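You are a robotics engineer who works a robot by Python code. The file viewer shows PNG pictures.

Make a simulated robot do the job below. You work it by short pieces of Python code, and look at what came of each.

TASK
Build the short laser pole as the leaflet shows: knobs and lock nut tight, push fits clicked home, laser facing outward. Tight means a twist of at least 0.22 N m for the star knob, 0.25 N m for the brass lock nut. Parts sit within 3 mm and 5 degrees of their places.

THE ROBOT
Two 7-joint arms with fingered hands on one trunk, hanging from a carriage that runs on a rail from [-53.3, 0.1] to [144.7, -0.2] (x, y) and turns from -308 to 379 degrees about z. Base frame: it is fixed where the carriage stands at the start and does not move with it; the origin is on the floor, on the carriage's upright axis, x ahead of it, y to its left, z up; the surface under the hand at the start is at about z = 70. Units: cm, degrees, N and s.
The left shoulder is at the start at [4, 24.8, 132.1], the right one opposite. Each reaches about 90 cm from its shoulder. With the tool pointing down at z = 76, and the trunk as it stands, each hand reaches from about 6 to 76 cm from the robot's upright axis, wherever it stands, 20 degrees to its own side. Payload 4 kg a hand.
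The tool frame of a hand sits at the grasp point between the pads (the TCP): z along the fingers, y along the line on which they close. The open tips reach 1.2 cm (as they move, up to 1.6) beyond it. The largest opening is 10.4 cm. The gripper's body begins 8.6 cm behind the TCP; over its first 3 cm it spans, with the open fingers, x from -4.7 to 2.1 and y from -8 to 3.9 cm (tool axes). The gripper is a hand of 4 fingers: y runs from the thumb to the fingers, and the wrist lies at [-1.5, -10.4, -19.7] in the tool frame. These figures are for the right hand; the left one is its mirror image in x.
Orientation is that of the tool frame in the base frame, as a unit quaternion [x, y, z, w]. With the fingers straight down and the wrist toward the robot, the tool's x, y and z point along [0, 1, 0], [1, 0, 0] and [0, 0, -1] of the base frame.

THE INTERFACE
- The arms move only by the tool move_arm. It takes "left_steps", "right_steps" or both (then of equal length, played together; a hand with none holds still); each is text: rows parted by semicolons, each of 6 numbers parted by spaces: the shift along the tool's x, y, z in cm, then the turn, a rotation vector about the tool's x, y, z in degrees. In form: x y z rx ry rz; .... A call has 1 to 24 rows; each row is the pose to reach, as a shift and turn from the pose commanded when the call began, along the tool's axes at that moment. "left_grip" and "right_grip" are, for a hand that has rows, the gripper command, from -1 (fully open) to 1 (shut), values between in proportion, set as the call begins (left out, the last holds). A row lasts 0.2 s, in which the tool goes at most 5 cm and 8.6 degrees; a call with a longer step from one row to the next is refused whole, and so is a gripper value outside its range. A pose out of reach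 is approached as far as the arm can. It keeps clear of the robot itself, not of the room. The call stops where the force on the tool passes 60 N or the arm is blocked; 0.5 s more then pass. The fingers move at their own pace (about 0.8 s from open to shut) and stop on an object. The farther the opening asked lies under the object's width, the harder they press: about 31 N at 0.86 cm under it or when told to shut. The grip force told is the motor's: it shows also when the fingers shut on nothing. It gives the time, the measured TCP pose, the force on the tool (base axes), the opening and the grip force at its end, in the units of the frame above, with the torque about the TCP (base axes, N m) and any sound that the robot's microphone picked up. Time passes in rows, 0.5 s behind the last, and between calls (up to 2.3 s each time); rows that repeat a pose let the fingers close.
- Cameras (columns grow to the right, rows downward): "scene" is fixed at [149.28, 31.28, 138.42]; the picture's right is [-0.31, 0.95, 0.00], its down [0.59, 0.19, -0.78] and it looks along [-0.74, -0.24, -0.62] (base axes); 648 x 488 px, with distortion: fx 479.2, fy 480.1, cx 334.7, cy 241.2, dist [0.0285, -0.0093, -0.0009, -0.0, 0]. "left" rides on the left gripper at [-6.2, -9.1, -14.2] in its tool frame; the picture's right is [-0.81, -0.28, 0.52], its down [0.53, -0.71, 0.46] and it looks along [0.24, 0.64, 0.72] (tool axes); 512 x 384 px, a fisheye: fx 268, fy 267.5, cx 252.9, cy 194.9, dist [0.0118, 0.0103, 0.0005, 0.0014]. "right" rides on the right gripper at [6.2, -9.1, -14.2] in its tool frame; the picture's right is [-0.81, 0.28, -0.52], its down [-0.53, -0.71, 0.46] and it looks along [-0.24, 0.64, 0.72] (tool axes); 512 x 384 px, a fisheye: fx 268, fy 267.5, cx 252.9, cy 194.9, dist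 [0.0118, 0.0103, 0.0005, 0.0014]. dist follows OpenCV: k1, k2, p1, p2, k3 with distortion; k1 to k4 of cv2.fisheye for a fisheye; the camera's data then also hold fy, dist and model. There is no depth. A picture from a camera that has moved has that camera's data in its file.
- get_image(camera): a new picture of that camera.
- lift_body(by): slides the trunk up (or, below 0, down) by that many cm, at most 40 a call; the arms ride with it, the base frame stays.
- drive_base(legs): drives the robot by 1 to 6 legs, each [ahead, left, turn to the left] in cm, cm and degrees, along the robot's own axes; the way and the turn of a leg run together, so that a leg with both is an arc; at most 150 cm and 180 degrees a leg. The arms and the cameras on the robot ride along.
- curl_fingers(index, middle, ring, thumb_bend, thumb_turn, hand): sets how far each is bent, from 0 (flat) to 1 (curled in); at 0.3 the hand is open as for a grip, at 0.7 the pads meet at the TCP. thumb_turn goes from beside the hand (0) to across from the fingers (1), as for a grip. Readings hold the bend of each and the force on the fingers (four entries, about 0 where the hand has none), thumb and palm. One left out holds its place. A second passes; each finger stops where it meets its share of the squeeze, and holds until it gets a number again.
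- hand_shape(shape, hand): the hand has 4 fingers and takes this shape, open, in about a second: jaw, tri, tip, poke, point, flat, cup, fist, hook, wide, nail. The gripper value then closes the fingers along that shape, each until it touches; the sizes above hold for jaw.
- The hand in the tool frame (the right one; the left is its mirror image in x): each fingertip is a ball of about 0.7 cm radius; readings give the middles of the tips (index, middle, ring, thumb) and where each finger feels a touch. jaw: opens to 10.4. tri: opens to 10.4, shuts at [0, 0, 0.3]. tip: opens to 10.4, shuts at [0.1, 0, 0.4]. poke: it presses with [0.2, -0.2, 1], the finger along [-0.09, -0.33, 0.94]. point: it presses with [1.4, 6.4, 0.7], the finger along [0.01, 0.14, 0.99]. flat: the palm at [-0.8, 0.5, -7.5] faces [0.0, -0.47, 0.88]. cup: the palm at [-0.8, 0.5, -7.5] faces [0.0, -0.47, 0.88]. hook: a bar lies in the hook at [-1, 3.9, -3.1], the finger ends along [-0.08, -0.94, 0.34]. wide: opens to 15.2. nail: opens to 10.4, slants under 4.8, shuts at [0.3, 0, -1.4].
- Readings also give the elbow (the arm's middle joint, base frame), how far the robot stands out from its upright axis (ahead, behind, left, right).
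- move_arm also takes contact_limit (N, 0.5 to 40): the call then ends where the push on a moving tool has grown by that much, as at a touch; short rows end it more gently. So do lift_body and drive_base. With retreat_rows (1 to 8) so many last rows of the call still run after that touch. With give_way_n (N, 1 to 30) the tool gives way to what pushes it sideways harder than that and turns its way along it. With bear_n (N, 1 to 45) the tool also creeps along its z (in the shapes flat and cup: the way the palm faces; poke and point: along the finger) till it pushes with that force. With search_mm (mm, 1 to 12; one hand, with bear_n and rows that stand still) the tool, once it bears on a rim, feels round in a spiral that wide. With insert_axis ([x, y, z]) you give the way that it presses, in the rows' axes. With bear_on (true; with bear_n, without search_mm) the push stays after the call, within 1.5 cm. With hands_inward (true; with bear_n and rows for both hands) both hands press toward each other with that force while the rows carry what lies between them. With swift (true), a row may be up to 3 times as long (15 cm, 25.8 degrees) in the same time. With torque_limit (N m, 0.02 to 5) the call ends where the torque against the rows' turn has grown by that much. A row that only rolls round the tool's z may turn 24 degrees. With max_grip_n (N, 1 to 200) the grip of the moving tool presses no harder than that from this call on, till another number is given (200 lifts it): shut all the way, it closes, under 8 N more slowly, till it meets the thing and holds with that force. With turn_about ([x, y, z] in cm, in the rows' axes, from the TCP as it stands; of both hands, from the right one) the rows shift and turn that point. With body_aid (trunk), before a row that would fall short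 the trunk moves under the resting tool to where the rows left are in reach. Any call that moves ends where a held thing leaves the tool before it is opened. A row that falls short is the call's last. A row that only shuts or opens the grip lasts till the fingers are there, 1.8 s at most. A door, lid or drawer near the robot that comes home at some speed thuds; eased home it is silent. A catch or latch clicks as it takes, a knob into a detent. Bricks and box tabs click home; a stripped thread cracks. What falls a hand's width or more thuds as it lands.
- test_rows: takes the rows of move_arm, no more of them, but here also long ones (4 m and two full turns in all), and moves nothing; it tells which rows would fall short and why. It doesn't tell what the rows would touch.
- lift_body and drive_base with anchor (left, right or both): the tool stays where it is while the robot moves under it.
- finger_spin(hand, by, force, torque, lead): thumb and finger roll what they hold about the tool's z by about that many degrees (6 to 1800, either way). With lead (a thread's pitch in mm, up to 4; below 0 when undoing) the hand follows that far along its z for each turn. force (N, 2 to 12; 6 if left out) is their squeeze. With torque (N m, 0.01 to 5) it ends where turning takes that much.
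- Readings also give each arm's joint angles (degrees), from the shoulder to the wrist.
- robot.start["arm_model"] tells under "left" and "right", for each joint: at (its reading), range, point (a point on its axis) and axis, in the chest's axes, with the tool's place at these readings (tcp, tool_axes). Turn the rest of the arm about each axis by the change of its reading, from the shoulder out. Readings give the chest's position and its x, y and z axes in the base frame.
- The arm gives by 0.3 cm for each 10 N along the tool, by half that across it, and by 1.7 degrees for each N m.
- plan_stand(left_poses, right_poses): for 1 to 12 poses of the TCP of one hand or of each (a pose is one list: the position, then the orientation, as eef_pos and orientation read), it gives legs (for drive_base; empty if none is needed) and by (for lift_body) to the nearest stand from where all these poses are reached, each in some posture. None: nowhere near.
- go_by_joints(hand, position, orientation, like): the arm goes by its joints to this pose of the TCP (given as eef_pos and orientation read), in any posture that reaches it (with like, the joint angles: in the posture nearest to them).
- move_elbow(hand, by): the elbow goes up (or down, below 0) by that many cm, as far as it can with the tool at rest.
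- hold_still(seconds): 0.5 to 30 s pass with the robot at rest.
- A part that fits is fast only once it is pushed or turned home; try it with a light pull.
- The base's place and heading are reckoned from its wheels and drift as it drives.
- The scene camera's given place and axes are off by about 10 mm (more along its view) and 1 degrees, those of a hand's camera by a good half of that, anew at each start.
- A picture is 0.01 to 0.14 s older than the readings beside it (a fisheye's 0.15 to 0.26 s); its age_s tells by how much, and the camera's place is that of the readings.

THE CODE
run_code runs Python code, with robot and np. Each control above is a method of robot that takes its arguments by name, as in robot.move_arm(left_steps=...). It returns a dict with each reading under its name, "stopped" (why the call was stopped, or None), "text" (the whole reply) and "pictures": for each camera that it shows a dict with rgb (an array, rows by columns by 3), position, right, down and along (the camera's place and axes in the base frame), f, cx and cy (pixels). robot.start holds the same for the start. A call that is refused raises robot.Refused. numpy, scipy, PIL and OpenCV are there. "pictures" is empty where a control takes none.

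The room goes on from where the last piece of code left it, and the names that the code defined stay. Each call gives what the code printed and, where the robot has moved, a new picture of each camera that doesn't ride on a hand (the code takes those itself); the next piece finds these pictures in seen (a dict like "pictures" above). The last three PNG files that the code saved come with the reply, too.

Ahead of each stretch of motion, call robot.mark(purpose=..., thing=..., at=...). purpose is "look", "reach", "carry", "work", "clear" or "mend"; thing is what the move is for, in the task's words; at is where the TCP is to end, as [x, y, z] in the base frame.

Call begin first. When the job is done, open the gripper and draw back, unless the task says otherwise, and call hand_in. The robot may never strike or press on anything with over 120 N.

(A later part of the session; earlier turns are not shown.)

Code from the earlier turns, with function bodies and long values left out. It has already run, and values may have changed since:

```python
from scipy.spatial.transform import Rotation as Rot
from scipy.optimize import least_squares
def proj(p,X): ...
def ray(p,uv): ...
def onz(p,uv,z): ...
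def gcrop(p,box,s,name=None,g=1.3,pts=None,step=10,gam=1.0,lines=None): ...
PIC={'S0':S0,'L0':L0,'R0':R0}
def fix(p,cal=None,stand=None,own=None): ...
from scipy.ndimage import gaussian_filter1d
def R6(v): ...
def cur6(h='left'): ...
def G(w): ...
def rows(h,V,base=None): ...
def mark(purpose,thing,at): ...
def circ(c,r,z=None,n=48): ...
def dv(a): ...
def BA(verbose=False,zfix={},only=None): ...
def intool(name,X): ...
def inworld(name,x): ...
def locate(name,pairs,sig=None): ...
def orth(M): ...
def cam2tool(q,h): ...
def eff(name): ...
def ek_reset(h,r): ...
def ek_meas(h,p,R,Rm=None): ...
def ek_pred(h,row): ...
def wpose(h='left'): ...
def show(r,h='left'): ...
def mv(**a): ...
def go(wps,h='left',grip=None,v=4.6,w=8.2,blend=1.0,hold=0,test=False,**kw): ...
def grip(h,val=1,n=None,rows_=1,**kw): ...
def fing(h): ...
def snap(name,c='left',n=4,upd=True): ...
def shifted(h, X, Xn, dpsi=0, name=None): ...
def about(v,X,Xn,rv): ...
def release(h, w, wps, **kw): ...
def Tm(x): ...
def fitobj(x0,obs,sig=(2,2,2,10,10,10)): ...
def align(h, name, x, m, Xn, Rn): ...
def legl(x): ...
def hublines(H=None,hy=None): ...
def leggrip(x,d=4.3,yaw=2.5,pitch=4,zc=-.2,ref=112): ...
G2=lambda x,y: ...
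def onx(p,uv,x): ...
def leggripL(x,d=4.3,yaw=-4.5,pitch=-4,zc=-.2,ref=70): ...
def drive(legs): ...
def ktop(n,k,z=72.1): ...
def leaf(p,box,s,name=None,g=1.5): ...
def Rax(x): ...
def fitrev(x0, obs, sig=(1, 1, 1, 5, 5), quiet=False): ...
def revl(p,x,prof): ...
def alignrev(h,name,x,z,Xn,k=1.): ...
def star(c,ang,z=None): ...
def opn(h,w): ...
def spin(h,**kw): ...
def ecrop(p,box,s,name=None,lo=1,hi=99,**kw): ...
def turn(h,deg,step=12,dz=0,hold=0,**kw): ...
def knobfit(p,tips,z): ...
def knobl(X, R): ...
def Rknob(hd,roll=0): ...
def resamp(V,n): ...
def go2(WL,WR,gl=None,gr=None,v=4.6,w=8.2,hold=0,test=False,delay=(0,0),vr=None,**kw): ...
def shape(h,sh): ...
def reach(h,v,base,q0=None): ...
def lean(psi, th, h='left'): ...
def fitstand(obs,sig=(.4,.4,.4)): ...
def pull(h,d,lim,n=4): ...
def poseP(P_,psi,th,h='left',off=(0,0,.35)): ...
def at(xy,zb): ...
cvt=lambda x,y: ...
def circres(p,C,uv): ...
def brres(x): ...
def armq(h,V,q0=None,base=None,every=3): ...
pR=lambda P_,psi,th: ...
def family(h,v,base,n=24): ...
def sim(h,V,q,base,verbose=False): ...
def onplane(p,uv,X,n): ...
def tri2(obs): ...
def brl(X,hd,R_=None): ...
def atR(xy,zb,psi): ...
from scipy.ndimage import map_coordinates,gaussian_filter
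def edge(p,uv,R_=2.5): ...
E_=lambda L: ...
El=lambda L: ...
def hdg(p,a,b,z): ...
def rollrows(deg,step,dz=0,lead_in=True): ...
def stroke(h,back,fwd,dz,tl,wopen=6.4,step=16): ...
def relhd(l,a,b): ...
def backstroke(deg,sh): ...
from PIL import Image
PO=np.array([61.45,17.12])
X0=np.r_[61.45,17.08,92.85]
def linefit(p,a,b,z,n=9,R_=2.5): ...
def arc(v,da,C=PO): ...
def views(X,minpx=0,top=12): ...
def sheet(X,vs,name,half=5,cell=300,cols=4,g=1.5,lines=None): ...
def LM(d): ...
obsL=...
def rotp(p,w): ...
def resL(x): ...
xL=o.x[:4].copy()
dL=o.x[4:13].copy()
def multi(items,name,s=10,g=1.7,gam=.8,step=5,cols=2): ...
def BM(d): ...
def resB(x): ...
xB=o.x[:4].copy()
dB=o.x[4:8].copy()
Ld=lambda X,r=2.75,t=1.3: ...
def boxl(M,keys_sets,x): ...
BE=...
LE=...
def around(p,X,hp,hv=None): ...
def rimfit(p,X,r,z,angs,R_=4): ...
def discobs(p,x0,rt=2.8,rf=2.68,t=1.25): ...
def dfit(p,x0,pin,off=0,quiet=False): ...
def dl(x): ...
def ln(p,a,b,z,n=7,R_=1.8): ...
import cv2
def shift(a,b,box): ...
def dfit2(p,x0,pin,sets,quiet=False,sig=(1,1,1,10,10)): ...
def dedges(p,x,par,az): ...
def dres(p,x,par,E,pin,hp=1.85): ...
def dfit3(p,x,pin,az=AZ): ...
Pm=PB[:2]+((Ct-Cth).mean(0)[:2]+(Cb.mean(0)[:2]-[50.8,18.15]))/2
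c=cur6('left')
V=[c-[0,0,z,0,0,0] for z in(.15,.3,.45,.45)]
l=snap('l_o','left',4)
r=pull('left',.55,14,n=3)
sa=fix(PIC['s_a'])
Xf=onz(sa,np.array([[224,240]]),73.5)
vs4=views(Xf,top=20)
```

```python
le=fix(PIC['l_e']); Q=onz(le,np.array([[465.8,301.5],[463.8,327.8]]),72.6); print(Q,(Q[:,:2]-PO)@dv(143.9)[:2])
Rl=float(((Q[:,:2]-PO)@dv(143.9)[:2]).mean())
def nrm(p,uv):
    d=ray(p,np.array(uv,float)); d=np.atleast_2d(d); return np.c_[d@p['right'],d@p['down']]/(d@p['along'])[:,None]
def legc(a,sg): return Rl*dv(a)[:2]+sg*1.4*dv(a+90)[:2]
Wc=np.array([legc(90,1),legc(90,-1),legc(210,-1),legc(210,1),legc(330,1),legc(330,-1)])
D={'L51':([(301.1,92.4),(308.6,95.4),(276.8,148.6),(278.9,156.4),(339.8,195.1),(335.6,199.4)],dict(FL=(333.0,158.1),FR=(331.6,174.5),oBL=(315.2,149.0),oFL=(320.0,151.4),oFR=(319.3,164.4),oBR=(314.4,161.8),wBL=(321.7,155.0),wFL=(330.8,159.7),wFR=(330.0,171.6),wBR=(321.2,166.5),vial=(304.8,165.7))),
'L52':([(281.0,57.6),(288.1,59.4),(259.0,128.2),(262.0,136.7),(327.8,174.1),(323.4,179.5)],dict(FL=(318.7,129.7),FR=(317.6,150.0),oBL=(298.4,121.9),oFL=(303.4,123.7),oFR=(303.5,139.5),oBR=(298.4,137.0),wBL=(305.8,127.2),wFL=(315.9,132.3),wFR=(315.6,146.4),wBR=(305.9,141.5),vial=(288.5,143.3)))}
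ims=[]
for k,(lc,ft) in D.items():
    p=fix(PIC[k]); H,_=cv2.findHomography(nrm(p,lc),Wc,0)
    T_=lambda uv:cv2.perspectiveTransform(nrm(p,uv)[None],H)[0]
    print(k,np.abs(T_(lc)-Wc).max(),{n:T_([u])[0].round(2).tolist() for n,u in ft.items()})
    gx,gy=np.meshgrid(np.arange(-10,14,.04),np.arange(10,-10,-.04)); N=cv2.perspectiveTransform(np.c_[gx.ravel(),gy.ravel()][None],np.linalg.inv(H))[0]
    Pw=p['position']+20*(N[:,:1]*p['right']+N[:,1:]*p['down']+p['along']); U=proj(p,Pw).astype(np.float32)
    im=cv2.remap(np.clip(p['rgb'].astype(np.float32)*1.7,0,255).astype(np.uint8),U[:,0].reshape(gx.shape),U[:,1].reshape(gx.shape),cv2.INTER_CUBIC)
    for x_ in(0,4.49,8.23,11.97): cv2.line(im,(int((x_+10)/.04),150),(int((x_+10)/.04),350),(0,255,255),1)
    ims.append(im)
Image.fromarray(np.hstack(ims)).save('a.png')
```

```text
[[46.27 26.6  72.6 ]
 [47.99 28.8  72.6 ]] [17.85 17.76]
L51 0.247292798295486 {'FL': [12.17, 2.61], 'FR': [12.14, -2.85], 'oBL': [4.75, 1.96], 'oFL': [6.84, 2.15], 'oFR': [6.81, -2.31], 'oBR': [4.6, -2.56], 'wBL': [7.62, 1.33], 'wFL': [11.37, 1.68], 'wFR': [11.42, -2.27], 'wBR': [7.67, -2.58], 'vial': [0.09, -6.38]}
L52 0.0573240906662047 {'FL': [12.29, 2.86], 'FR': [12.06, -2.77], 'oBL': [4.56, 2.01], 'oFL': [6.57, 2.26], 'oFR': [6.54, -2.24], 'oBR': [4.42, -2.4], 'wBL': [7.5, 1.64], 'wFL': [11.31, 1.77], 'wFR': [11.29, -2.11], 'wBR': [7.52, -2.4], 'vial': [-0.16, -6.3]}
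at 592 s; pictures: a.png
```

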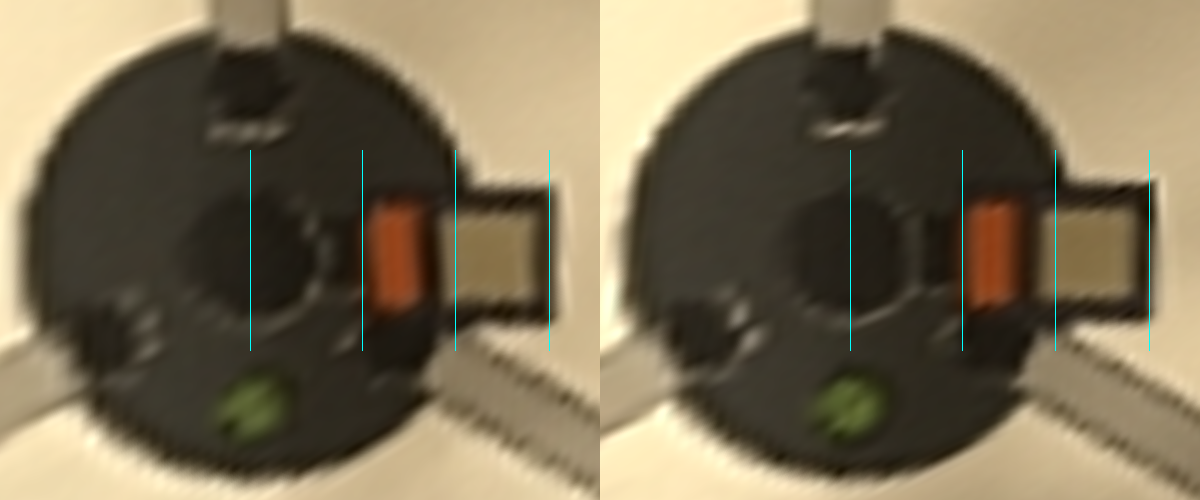

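```python
def nedge(p,uv,n,R_=2.5,sm=.7):
    key='_I%.1f'%sm
    if key not in p: p[key]=gaussian_filter(p['rgb'].astype(float),(sm,sm,0))
    I=p[key]; S_=lambda P_:np.stack([map_coordinates(I[...,c],[P_[:,1],P_[:,0]],order=1) for c in range(3)],1)
    t=np.arange(-R_,R_+.01,.1); tg=np.array([-n[1],n[0]]); g_=0
    for k in(-1,0,1):
        Pq=uv+t[:,None]*n+k*tg; g_=g_+(S_(Pq+.5*n)-S_(Pq-.5*n))
    g_=np.linalg.norm(g_,axis=1)/3; g_=gaussian_filter1d(g_,3); i=np.argmax(g_)
    return uv+t[i]*n,g_[i],0<i<len(t)-1
def fitE(items,M,x0,sig=(1,1,1,5,5,5),R0=4,gmin=1.5,quiet=False,npt=6,sm=.7):
    # items: (pic,[(ka,kb,t0,t1),...])
    x0=np.array(x0,float); x=x0.copy()
    for it in range(4):
        obs=[]
        for p,Es in items:
            for e in Es:
                a,b=np.array(M[e[0]],float),np.array(M[e[1]],float); t0,t1=(e[2:4] if len(e)>2 else (.12,.88))
                for t in np.linspace(t0,t1,npt):
                    m=a+(b-a)*t; U=proj(p,x[:3]+Tm(x).apply([m,m+(b-a)*.02])); d=U[1]-U[0]; d/=np.linalg.norm(d); n=np.array([d[1],-d[0]])
                    u,g_,ok=nedge(p,U[0],n,R0 if it==0 else 2.5 if it==1 else 1.8,sm)
                    if ok and g_>gmin: obs.append((p,m,u,n,e[0]+'-'+e[1]))
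        def res(q):
            R=Tm(q); return np.r_[[(proj(p,(q[:3]+R.apply(m))[None])[0]-u)@n/.4 for p,m,u,n,_ in obs],(q-x0)/sig]
        o=least_squares(res,x,loss='soft_l1',diff_step=1e-5,x_scale='jac'); x=o.x
    if not quiet:
        D={}
        for ob,f in zip(obs,o.fun): D.setdefault(ob[4],[]).append(f*.4)
        print('fit',x,'sd',np.sqrt(np.diag(np.linalg.inv(o.jac.T@o.jac))),{k:(round(float(np.mean(v)),1),len(v)) for k,v in D.items()})
    return x,[np.array([ob[2] for ob in obs if ob[0] is p]) for p,_ in items]
rf=fix(PIC['r_f']); MB=BM(dB); ML=LM(dL)
EB=[('tNW','tNE'),('tNE','tSE'),('mNW','mSW'),('mSW','mSE'),('bSW','bSE'),('bSE','mSE'),('bNW','mNW'),('bNW','bSW',.2,.6)]
xBr,U=fitE([(rf,EB)],MB,np.r_[xB[:3],xB[3],0,0],sig=(1,1,.05,5,.1,.1),sm=1.)
gcrop(rf,around(rf,xB[:3]+[0,0,3],50),8,'b.png',g=1.6,pts=U[0],lines=[proj(rf,q) for q in boxl(MB,BE,xBr)],step=5)
print(eff('r_f')[0],cur6('right'))
```

```text
fit [ 80.76   2.66  69.97 115.87  -0.04   0.04] sd [0.01 0.03 0.05 0.45 0.11 0.11] {'tNW-tNE': (0.2, 6), 'tNE-tSE': (-0.3, 6), 'mNW-mSW': (0.1, 5), 'mSW-mSE': (-0.0, 6), 'bSW-bSE': (-0.1, 6), 'bSE-mSE': (-0.2, 6), 'bNW-mNW': (0.1, 6), 'bNW-bSW': (1.2, 1)}
[80.73  2.25 80.95] [ 80.71   2.24  80.97 116.75  -0.14   0.18]
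at 592 s; pictures: b.png
```

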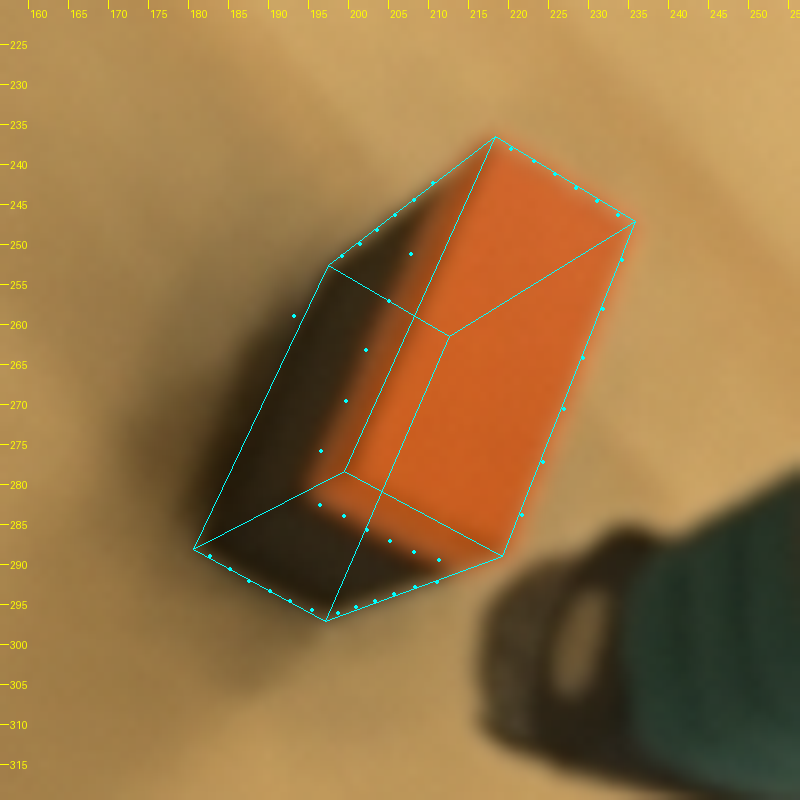

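```python
uL=dv(xL[3])[:2]; vLs=np.r_[xL[:2]+.5*uL,81.5,xL[3]-270,0,0]
c=cur6('left')
WL=[[53.3,17.9,98.6,-96,0,0],[53.5,8,97.5,-86,0,0],[58,-12,87,-56,0,0],vLs]
vB=np.r_[xBr[:2],74.85,116,0,0]; WR=[np.r_[vB[:2],78,vB[3:]],vB]
go2(WL,WR,test=True)
mark('clear','grey disc',c)
opn('left',7.8); shape('right','tip')
mark('reach','laser',vLs)
r=go2(WL,WR,gr=G(6.0),hold=2,vr=1.2,delay=(0,3)); fing('right')
l=snap('l_p','left',3); rr=snap('r_p','right',3)
gcrop(l,(150,150,400,384),4,'a.png',g=1.7,lines=[proj(l,q) for q in boxl(ML,LE,xL)],step=10)
gcrop(rr,(170,160,330,330),5,'b.png',g=1.6,lines=[proj(rr,q) for q in boxl(MB,BE,xBr)],step=10)
```

```text
11 rows: every row is in reach
t 593.2 stop: None | est [ 53.39  17.96  95.26 -95.91  -1.22  -2.23] meas [ 53.32  18.    95.2  -95.95  -1.26  -2.23] F [0.26, 0.28, -0.74] T [0.01, 0.0, 0.01] w 7.97 gf 0.1
t 594.1 stop: None | est [ 80.7    2.24  80.95 116.76  -0.15   0.19] meas [ 80.65   2.21  80.85 116.84  -0.28   0.17] F [-0.1, 0.8, 0.2] T [0.01, 0.0, 0.0] w 9.8 gf 0.1
t 596.9 stop: None | est [ 59.68 -17.71  81.51 -45.4   -0.03   0.03] meas [ 59.7  -17.84  81.49 -45.57  -0.09   0.21] F [0.16, -0.58, -0.08] T [-0.03, 0.01, 0.0] w 7.94 gf 0.1
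t 596.9 stop: None | est [ 80.79   2.63  74.86 115.98  -0.    -0.06] meas [ 80.88   2.53  74.89 115.9    0.08  -0.33] F [-0.17, 0.41, -0.11] T [0.01, 0.0, -0.01] w 6.22 gf 0.1
   tips [[-0.04, 3.72, 0.39], [-0.88, -0.38, -4.65], [-2.52, -0.69, -5.61], [0.0, -3.74, 0.32]] ff [0.0, 0.0, 0.0, 0.1, 0.1, 0.0] touch None
at 597 s; pictures: scene, a.png, b.png
```

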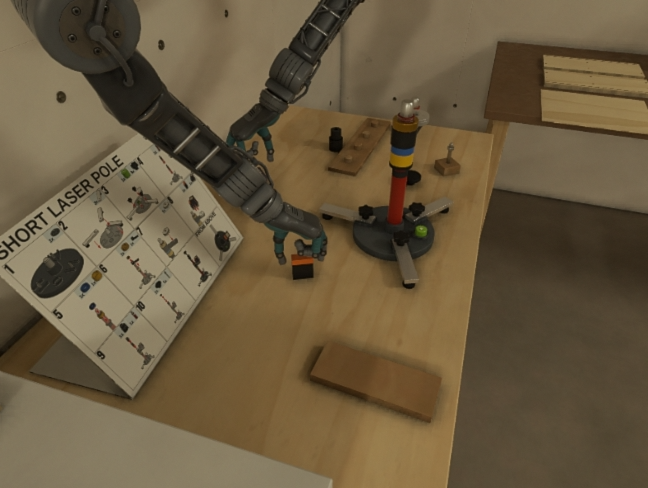

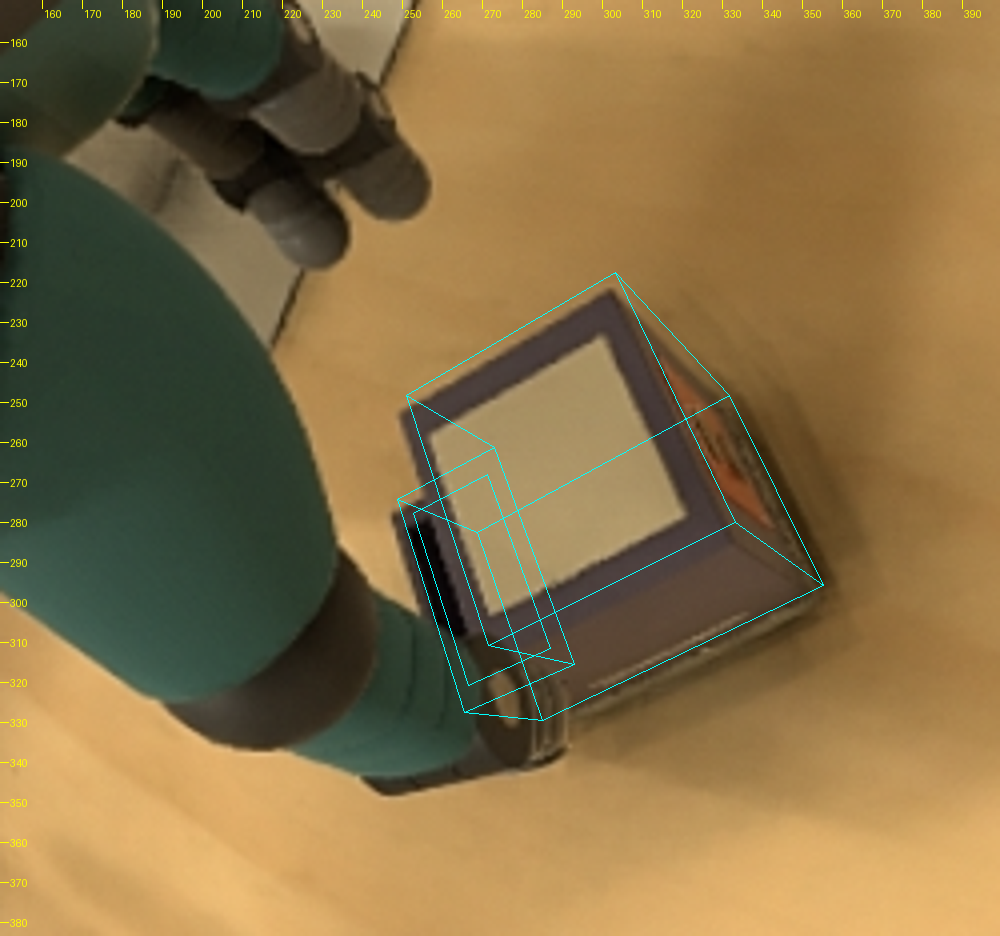

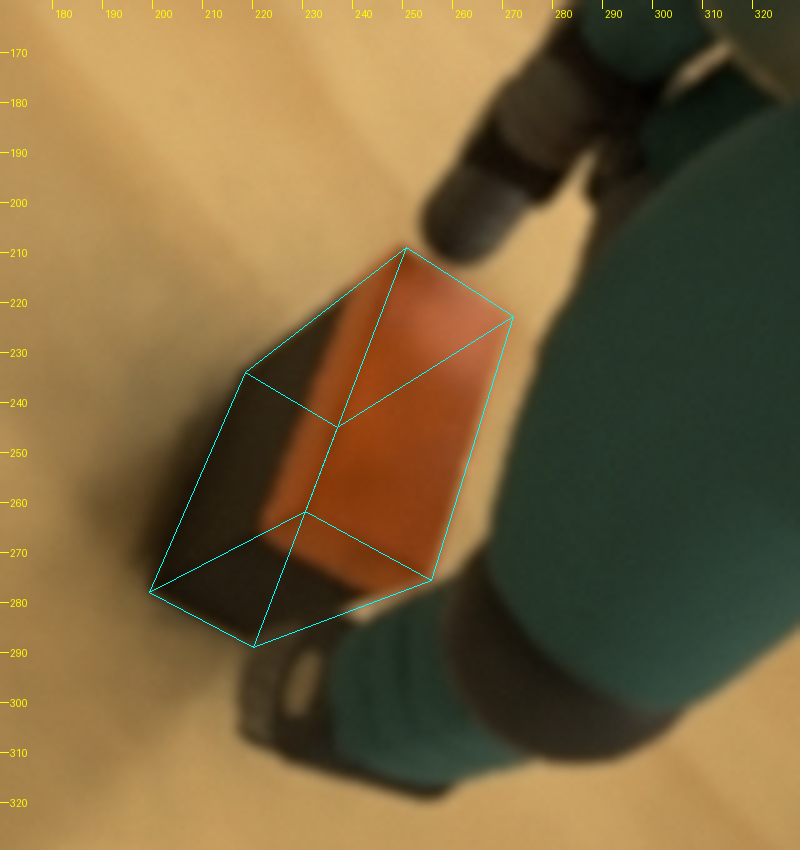

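```python
def LM2(d):
    M=LM(d[:9]); uc=(d[5]+d[0]/2)/2; a,b,h=d[9:12]
    M.update(WFL=[uc+a,b,d[4]+h],WFR=[uc+a,-b,d[4]+h],WBR=[uc-a,-b,d[4]+h],WBL=[uc-a,b,d[4]+h]); return M
obsL['l_p']=dict(WFL=(300.3,232.8),WFR=(321.3,278.0),WBR=(272.0,303.5),WBL=(256.8,258.3),TFL=(302.3,221.5),TBL=(249.3,252.5),TFR=(332.3,283.8),RBL=(247.3,277.8),GFR=(355.3,299.5))
obsL['L74'].update(WBR=(459.4,336.5),WBL=(501.1,328.2))
obsL['L79'].update(WBL=(473.6,274.7),WFL=(490.7,286.9),WFR=(488.0,306.6),WBR=(470.3,293.0))
PF={k:fix(PIC[k]) for k in obsL}
def resL2(x):
    M=LM2(x[4:16]); R=Rot.from_euler('z',x[3],degrees=True); out=[[(x[2]-70)/.05,(x[15]-.05)/.05]]
    for i,(k,o) in enumerate(obsL.items()):
        w=x[16+6*i:22+6*i]; p=rotp(PF[k],w[:3]); p['position']=p['position']+w[3:]; out.append(w/([.3]*3+[.15]*3 if k!='l_p' else [.1]*3+[.03]*3))
        out.append((proj(p,x[:3]+R.apply([M[n] for n in o]))-np.array(list(o.values()))).ravel()/.4)
    return np.concatenate(out)
o=least_squares(resL2,np.r_[xL,dL,1.9,2,.05,np.zeros(24)],loss='soft_l1',diff_step=1e-5,x_scale='jac')
print(o.x[:4],o.x[4:16]); print(np.sqrt(np.diag(np.linalg.inv(o.jac.T@o.jac)))[:16]); print((o.fun[-18:]*.4).round(1))
xL2=o.x[:4].copy(); dL2=o.x[4:16].copy(); ML=LM2(dL2)
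uL=dv(xL2[3])[:2]; nL=dv(xL2[3]+90)[:2]
vLg=np.r_[xL2[:2]+.4*uL+.1*nL,76.1,xL2[3]-270,0,0]+np.r_[cur6('left')[:3]-eff('l_p')[0],0,0,0]; print(vLg)
mark('reach','laser',vLg)
r=go([np.r_[vLg[:2],79.5,vLg[3:]],vLg],'left',grip=G(7.0),v=2.5,hold=1)
r=mv(left_steps='0 0 0 0 0 0',right_steps='0 0 0 0 0 0',left_grip=1,right_grip=1,max_grip_n=14); show(r,'left'); fing('left'); show(r,'right'); fing('right')
l=snap('l_q','left',4); rr=snap('r_q','right',4)
LE2=LE+[['WFL','WFR','WBR','WBL','WFL']]
gcrop(l,(190,160,370,340),6,'a.png',g=1.7,lines=[proj(l,q) for q in boxl(ML,LE2,xL2)],step=10)
gcrop(rr,(170,160,330,330),5,'b.png',g=1.6,lines=[proj(rr,q) for q in boxl(MB,BE,xBr)],step=10)
```

```text
[ 60.   -17.02  70.06 224.82] [ 7.48  5.31  1.22  3.99  7.75 -1.08 -3.45 -1.44  2.12  1.95  1.9   0.04]
[0.06 0.05 0.09 0.18 0.04 0.03 0.06 0.06 0.06 0.02 0.03 0.03 0.02 0.02 0.02 0.02]
[ 0.2 -0.1  0.1 -0.1  0.  -0.5 -0.1 -0.3 -0.1  0.2  0.1  0.3 -0.   0.7  0.2  0.1 -0.7 -0.4]
[ 59.78 -17.38  76.1  -45.18   0.     0.  ]
t 598.1 stop: None | est [ 59.77 -17.38  76.08 -45.16  -0.03   0.04] meas [ 59.74 -17.38  76.   -44.95  -0.34   0.23] F [-0.2, 0.2, -0.1] T [0.0, 0.0, -0.01] w 7.15 gf 0.1
t 600.0 stop: None | est [ 59.76 -17.37  76.06 -45.16  -0.03   0.08] meas [ 59.74 -17.36  75.98 -45.16  -0.13   0.32] F [0.07, -0.18, -0.01] T [0.02, 0.04, -0.02] w 4.79 gf 14.4
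   tips [[-0.91, 3.11, 0.38], [0.86, 3.12, 0.38], [2.5, -0.69, -6.2], [-0.02, -3.34, 0.25]] ff [6.8, 7.3, 0.0, 0.0, 14.0, 0.0] touch [[-0.83, 2.56, 0.38], [0.92, 2.65, 0.35], None, [0.03, -2.84, 0.27]]
t 600.0 stop: None | est [ 80.83   2.61  74.88 115.95   0.02  -0.13] meas [ 80.9    2.52  74.88 115.9    0.19  -0.31] F [-0.1, 0.01, 0.16] T [0.01, -0.04, -0.04] w 3.57 gf 14.2
   tips [[0.04, 2.29, 0.45], [-0.95, -0.35, -5.38], [-2.5, -0.7, -6.14], [-0.03, -2.79, 0.35]] ff [13.8, 0.0, 0.1, 0.0, 13.7, 0.1] touch [[0.05, 1.88, 0.32], None, None, [0.03, -2.3, 0.26]]
at 600 s; pictures: scene, a.png, b.png
```

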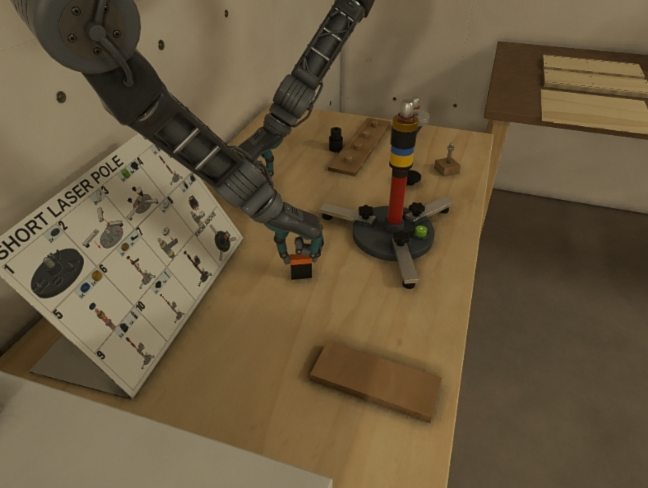

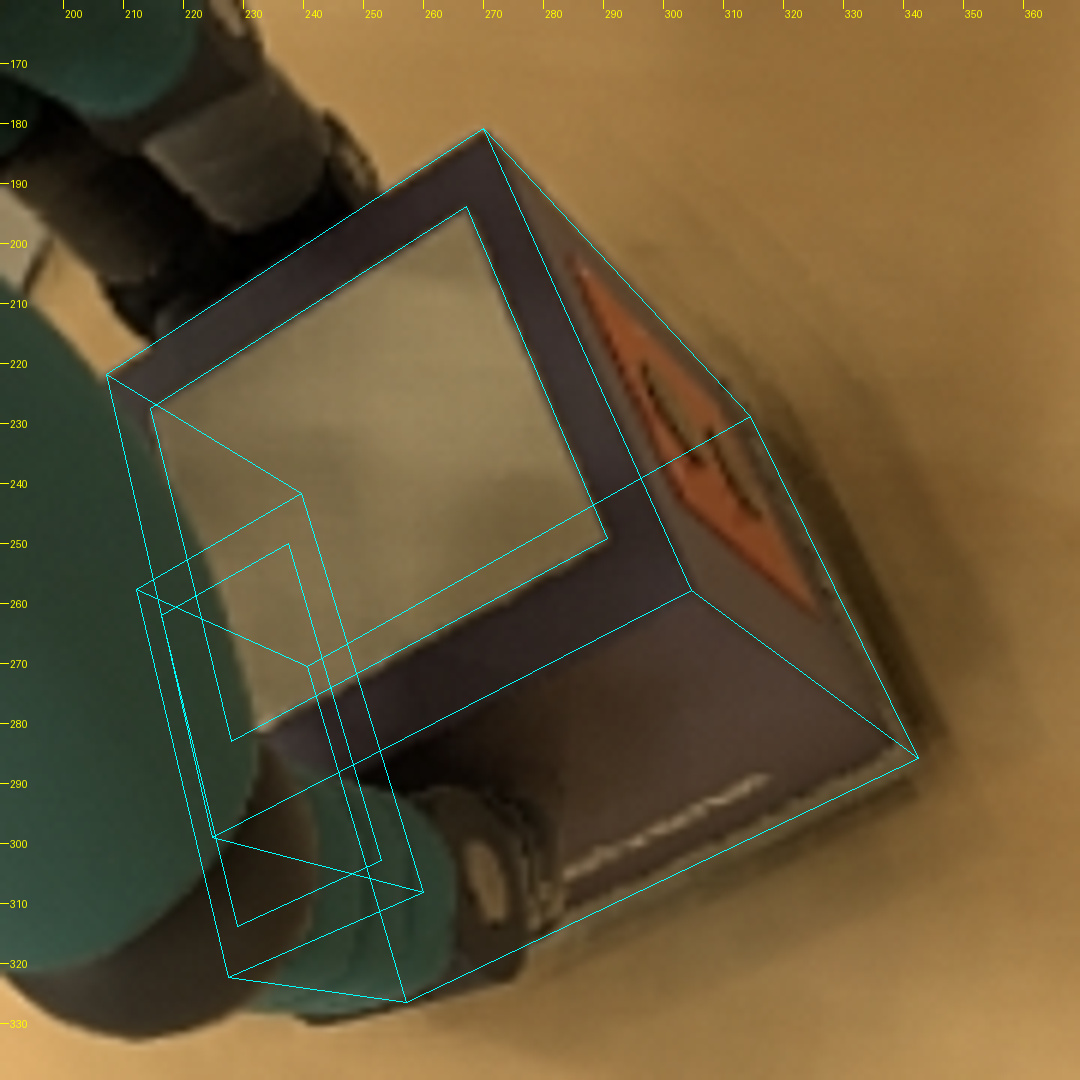

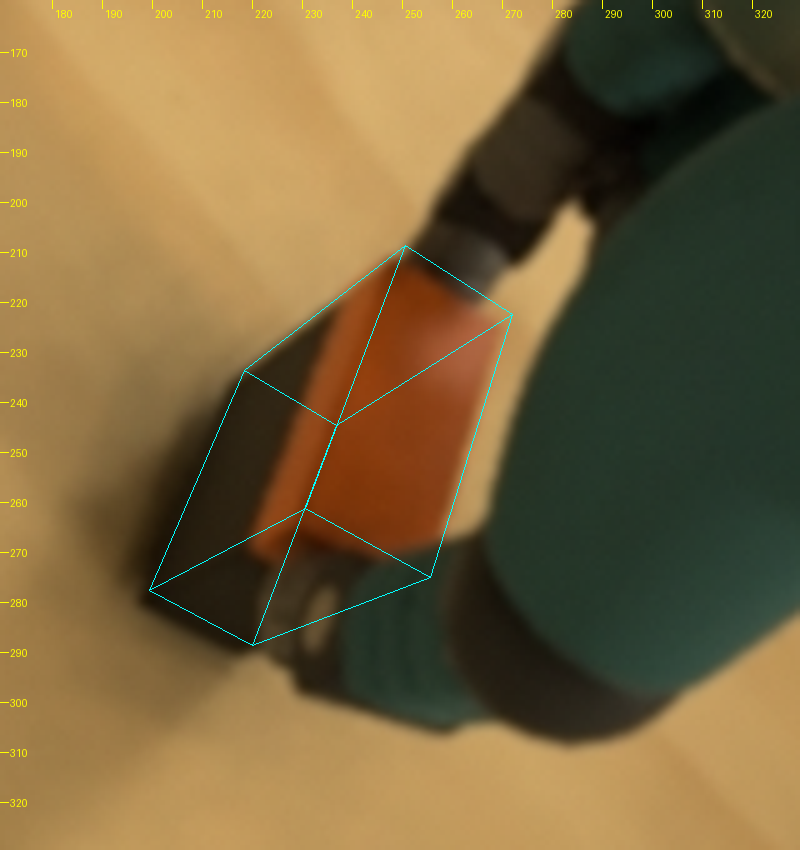

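```python
ELs=[('WFL','WFR'),('WFR','WBR',.1,.8),('WBL','WFL'),('TFL','TBL',.05,.25),('TFL','GFL',.05,.7),('BFR','BBR',.03,.4),('TFL','TFR')]
xq,U=fitE([(l,ELs)],ML,np.r_[xL2,0,0],sig=(1,1,.1,5,3,3))
pq,Rq=eff('l_q'); print('laser in tool',Rq.inv().apply(xq[:3]-pq))
PD=np.array([53.37,17.98,95.42]); hdB=173.7
tL=align('left','l_q',xq,[0,0,0],np.r_[PD[:2],97.9],Rot.from_euler('z',hdB,degrees=True)); print(tL)
c=cur6('left'); W=[c+[0,0,4,0,0,0],[57,-8,95,-62,0,0],[53.2,8.5,104.6,-91,0,0],tL]
go(W,'left',test=True)
mark('carry','laser',tL-[0,0,2.5,0,0,0])
r=go([c+[0,0,.8,0,0,0]]+W,'left',hold=3); fing('left')
l=snap('l_r','left',4); s=snap('s_r','scene',4)
xr,U=fitE([(l,ELs)],ML,np.r_[PD[:2],97.9,hdB,0,0])
gcrop(l,(190,160,380,350),5.5,'a.png',g=1.7,pts=U[0],lines=[proj(l,q) for q in boxl(ML,LE2,xr)[:1]+dl(np.r_[PD[:2],94.17,0,0])+brl(X0,173.8)[-2:]],step=10)
gcrop(s,(380,55,460,140),11,'b.png',g=1.7,lines=[proj(s,q) for q in boxl(ML,LE2,xr)+dl(np.r_[PD[:2],94.17,0,0])],step=5)
```

```text
fit [ 59.84 -16.97  70.12 225.03  -0.33  -0.51] sd [0.03 0.02 0.03 0.24 0.23 0.16] {'WFL-WFR': (0.5, 6), 'WFR-WBR': (0.0, 6), 'WBL-WFL': (0.1, 6), 'TFL-TBL': (0.1, 6), 'TFL-GFL': (-0.0, 6), 'BFR-BBR': (0.0, 6), 'TFL-TFR': (-0.6, 5)}
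laser in tool [ 0.38 -0.22  5.94]
[ 52.95  17.85 103.84 -96.48  -0.49  -0.18]
12 rows: every row is in reach
t 603.2 stop: None | est [ 52.91  17.88 103.85 -96.48  -0.52  -0.26] meas [ 52.86  17.93 103.91 -96.63  -0.73  -0.65] F [-0.06, -0.11, -2.51] T [0.0, 0.02, -0.01] w 4.78 gf 13.8
   tips [[-0.84, 3.08, 0.41], [0.86, 3.12, 0.38], [2.48, -0.46, -6.45], [-0.02, -3.34, 0.25]] ff [6.7, 7.1, 0.1, 0.0, 13.7, 0.1] touch [[-0.89, 2.59, 0.37], [0.91, 2.56, 0.36], None, [-0.05, -2.81, 0.26]]
fit [ 53.36  17.98  97.89 173.58   0.44   0.24] sd [0.03 0.02 0.03 0.25 0.23 0.14] {'WFL-WFR': (0.4, 6), 'WFR-WBR': (0.1, 6), 'WBL-WFL': (0.1, 6), 'TFL-TBL': (0.1, 6), 'TFL-GFL': (-0.0, 6), 'BFR-BBR': (0.0, 6), 'TFL-TFR': (-0.6, 5)}
at 603 s; pictures: scene, a.png, b.png
```

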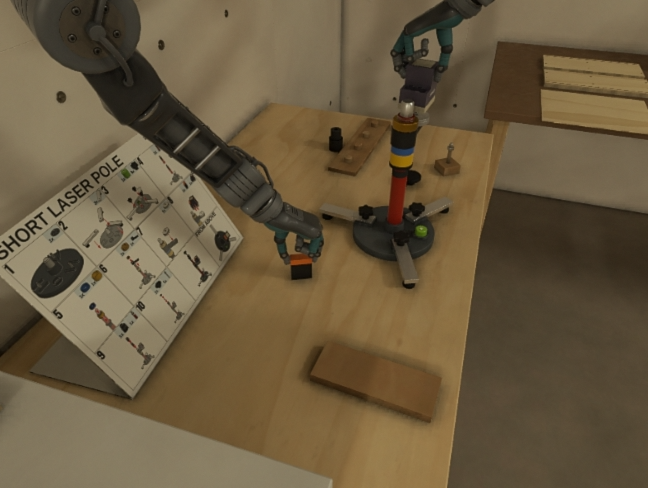

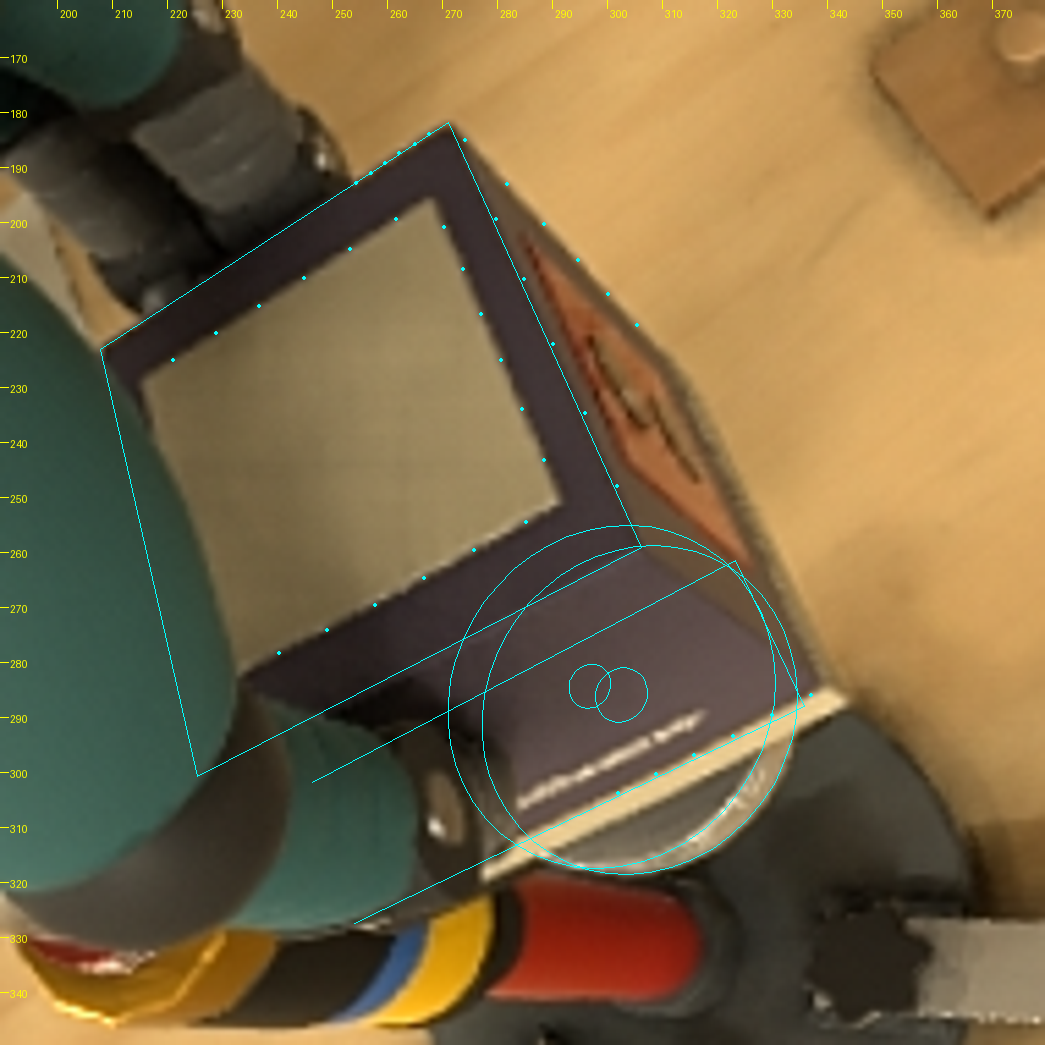

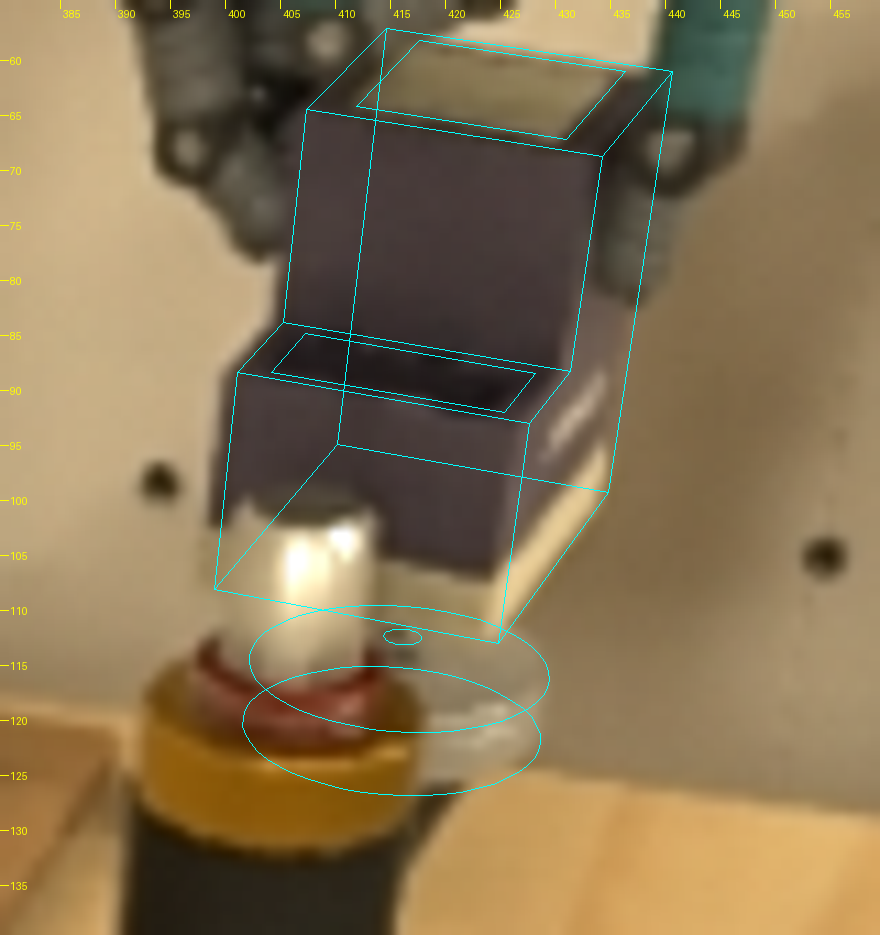

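```python
def discC(p,X,angs=np.arange(82,150,6),r_=2.85,z=94.22):
    X=np.array(X[:2],float)
    for it in range(3):
        U=[]
        for a in angs:
            u=proj(p,np.array([np.r_[X+r_*dv(a)[:2],z],np.r_[X+r_*dv(a+2)[:2],z]])); d=u[1]-u[0]; d/=np.linalg.norm(d)
            U.append(nedge(p,u[0],np.array([d[1],-d[0]]),1.6)[0])
        U=np.array(U); Q=onz(p,U,z)[:,:2]
        o=least_squares(lambda x:np.linalg.norm(Q-x,axis=1)-r_,X,loss='soft_l1',f_scale=.03); X=o.x
    print('disc',X,o.fun.round(2)); return X,U
Xd,U=discC(l,PD)
gcrop(l,(275,270,350,330),14,'a.png',g=1.8,pts=U,step=5)
multi([('s_r',(392,80,442,130)),('s_r',(392,80,442,130),[proj(s,q) for q in boxl(ML,LE2,xr+[0,-.2,0,0,0,0])+dl(np.r_[PD[0],PD[1]-.2,94.17,0,0])])],'b.png',s=12,g=1.8,gam=1.2)
for k in('l_m','l_n','l_o'): pass
print('legC',linefit(l,(362,327),(400,328.5),72.6))
```

```text
disc [53.33 17.97] [ 0.   -0.    0.   -0.    0.    0.01 -0.    0.   -0.01  0.   -0.11  0.13]
legC (143.57, 1.46, 0.019)
at 603 s; pictures: a.png, b.png
```

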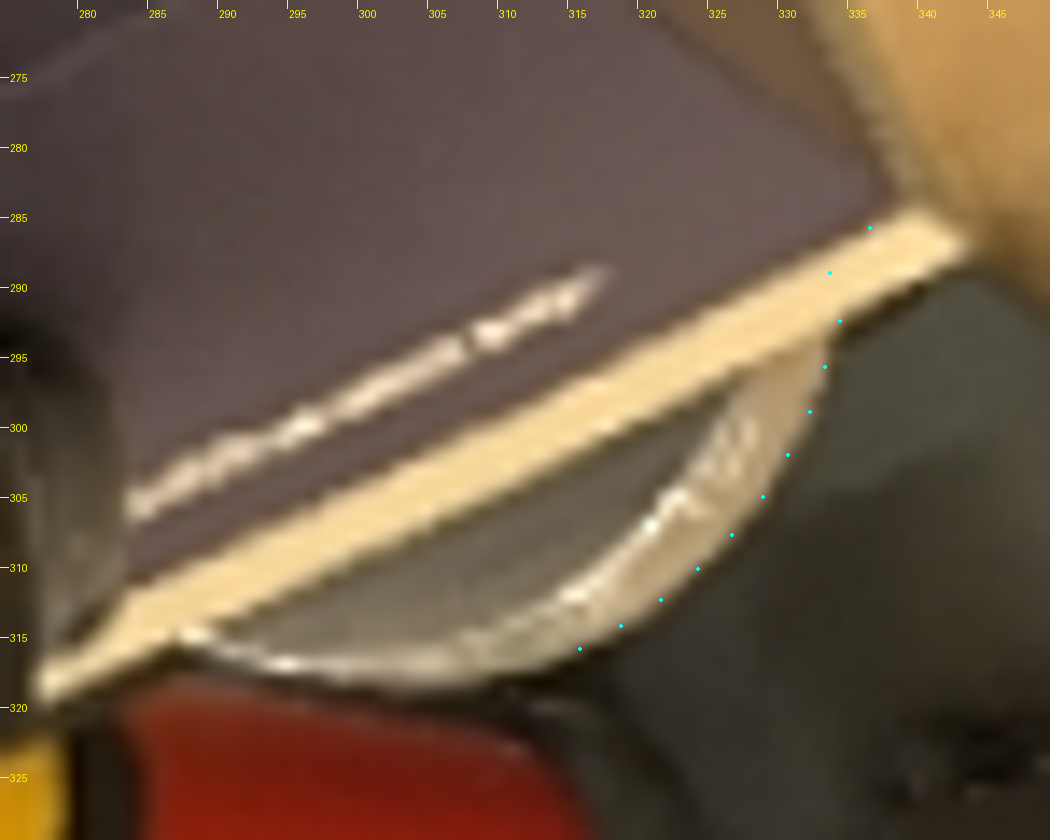

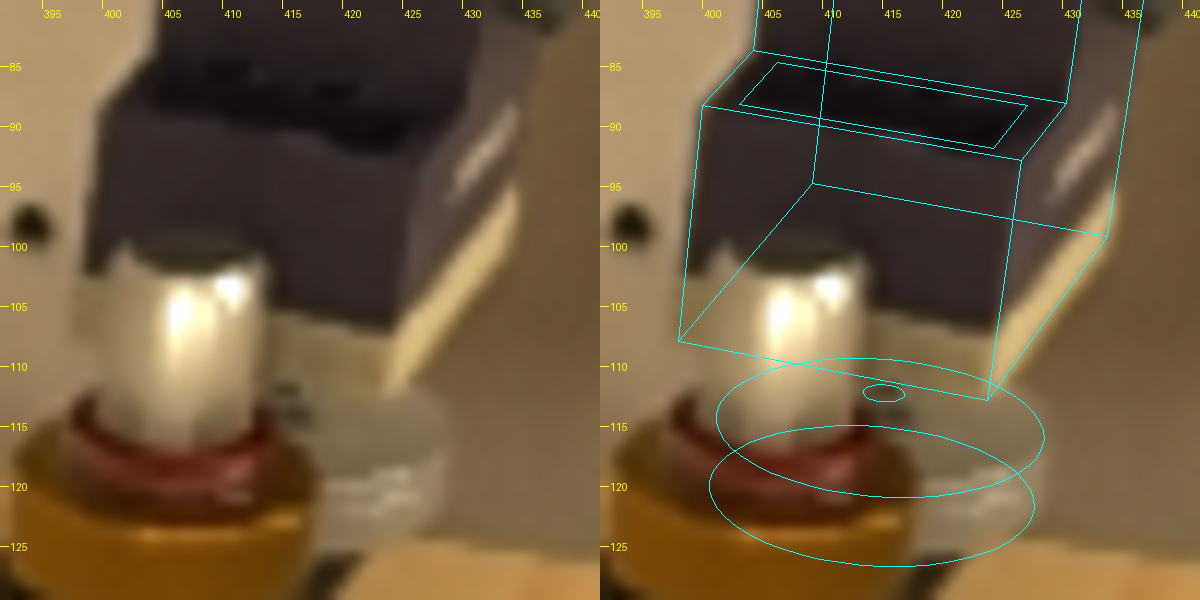

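```python
xr2=xr+[.03,-.08,-.1,0,.3,.45]
t=align('left','l_r',xr2,[0,0,0],np.r_[Xd,96.3],Rot.from_euler('z',173.6,degrees=True)); c=cur6('left'); print(c,t)
mark('work','laser',t-[0,0,.9,0,0,0])
V=[(c+t)/2+np.r_[(t-c)[:2]/2,0,0,0,0],t]+[t-[0,0,z,0,0,0] for z in(.2,.4,.6,.8,.8)]
r=mv(left_steps=rows('left',V),contact_limit=4); show(r,'left'); fing('left')
l=snap('l_s','left',4); s=snap('s_s','scene',4)
xs,U=fitE([(l,ELs)],ML,np.r_[PD[:2],95.6,hdB,0,0])
gcrop(l,(190,160,380,350),5.5,'a.png',g=1.7,pts=U[0],lines=[proj(l,q) for q in boxl(ML,LE2,xs)[:1]+dl(np.r_[PD[:2],94.17,0,0])+brl(X0,173.8)[-2:]],step=10)
multi([('s_s',(392,85,442,135)),('s_s',(392,85,442,135),[proj(s,q) for q in boxl(ML,LE2,np.r_[PD+[0,-.15,0],hdB])+dl(np.r_[PD[0],PD[1]-.15,94.17,0,0])])],'b.png',s=12,g=1.8,gam=1.2)
```

```text
[ 52.89  17.86 103.85 -96.48  -0.51  -0.31] [ 52.9   17.84 102.37 -96.46   0.26   0.34]
t 605.1 stop: None | est [ 52.92  17.84 101.58 -96.49   0.26   0.33] meas [ 52.98  17.85 101.62 -96.63   0.24   0.22] F [-0.3, 0.5, 1.2] T [0.0, 0.0, 0.03] w 4.76 gf 14.0
   tips [[-0.91, 3.13, 0.32], [0.91, 2.96, 0.38], [2.43, -0.39, -6.52], [-0.09, -3.27, 0.31]] ff [6.8, 6.5, 0.1, 0.1, 14.0, 0.0] touch [[-0.93, 2.55, 0.4], [0.93, 2.64, 0.35], None, [-0.12, -2.85, 0.34]]
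fit [ 53.3   18.11  95.67 174.63  -0.38  -0.48] sd [0.03 0.02 0.03 0.25 0.22 0.15] {'WFL-WFR': (0.4, 6), 'WFR-WBR': (0.1, 6), 'WBL-WFL': (0.2, 6), 'TFL-TBL': (0.1, 6), 'TFL-GFL': (-0.0, 6), 'BFR-BBR': (0.0, 6), 'TFL-TFR': (-0.6, 5)}
at 605 s; pictures: scene, a.png, b.png
```

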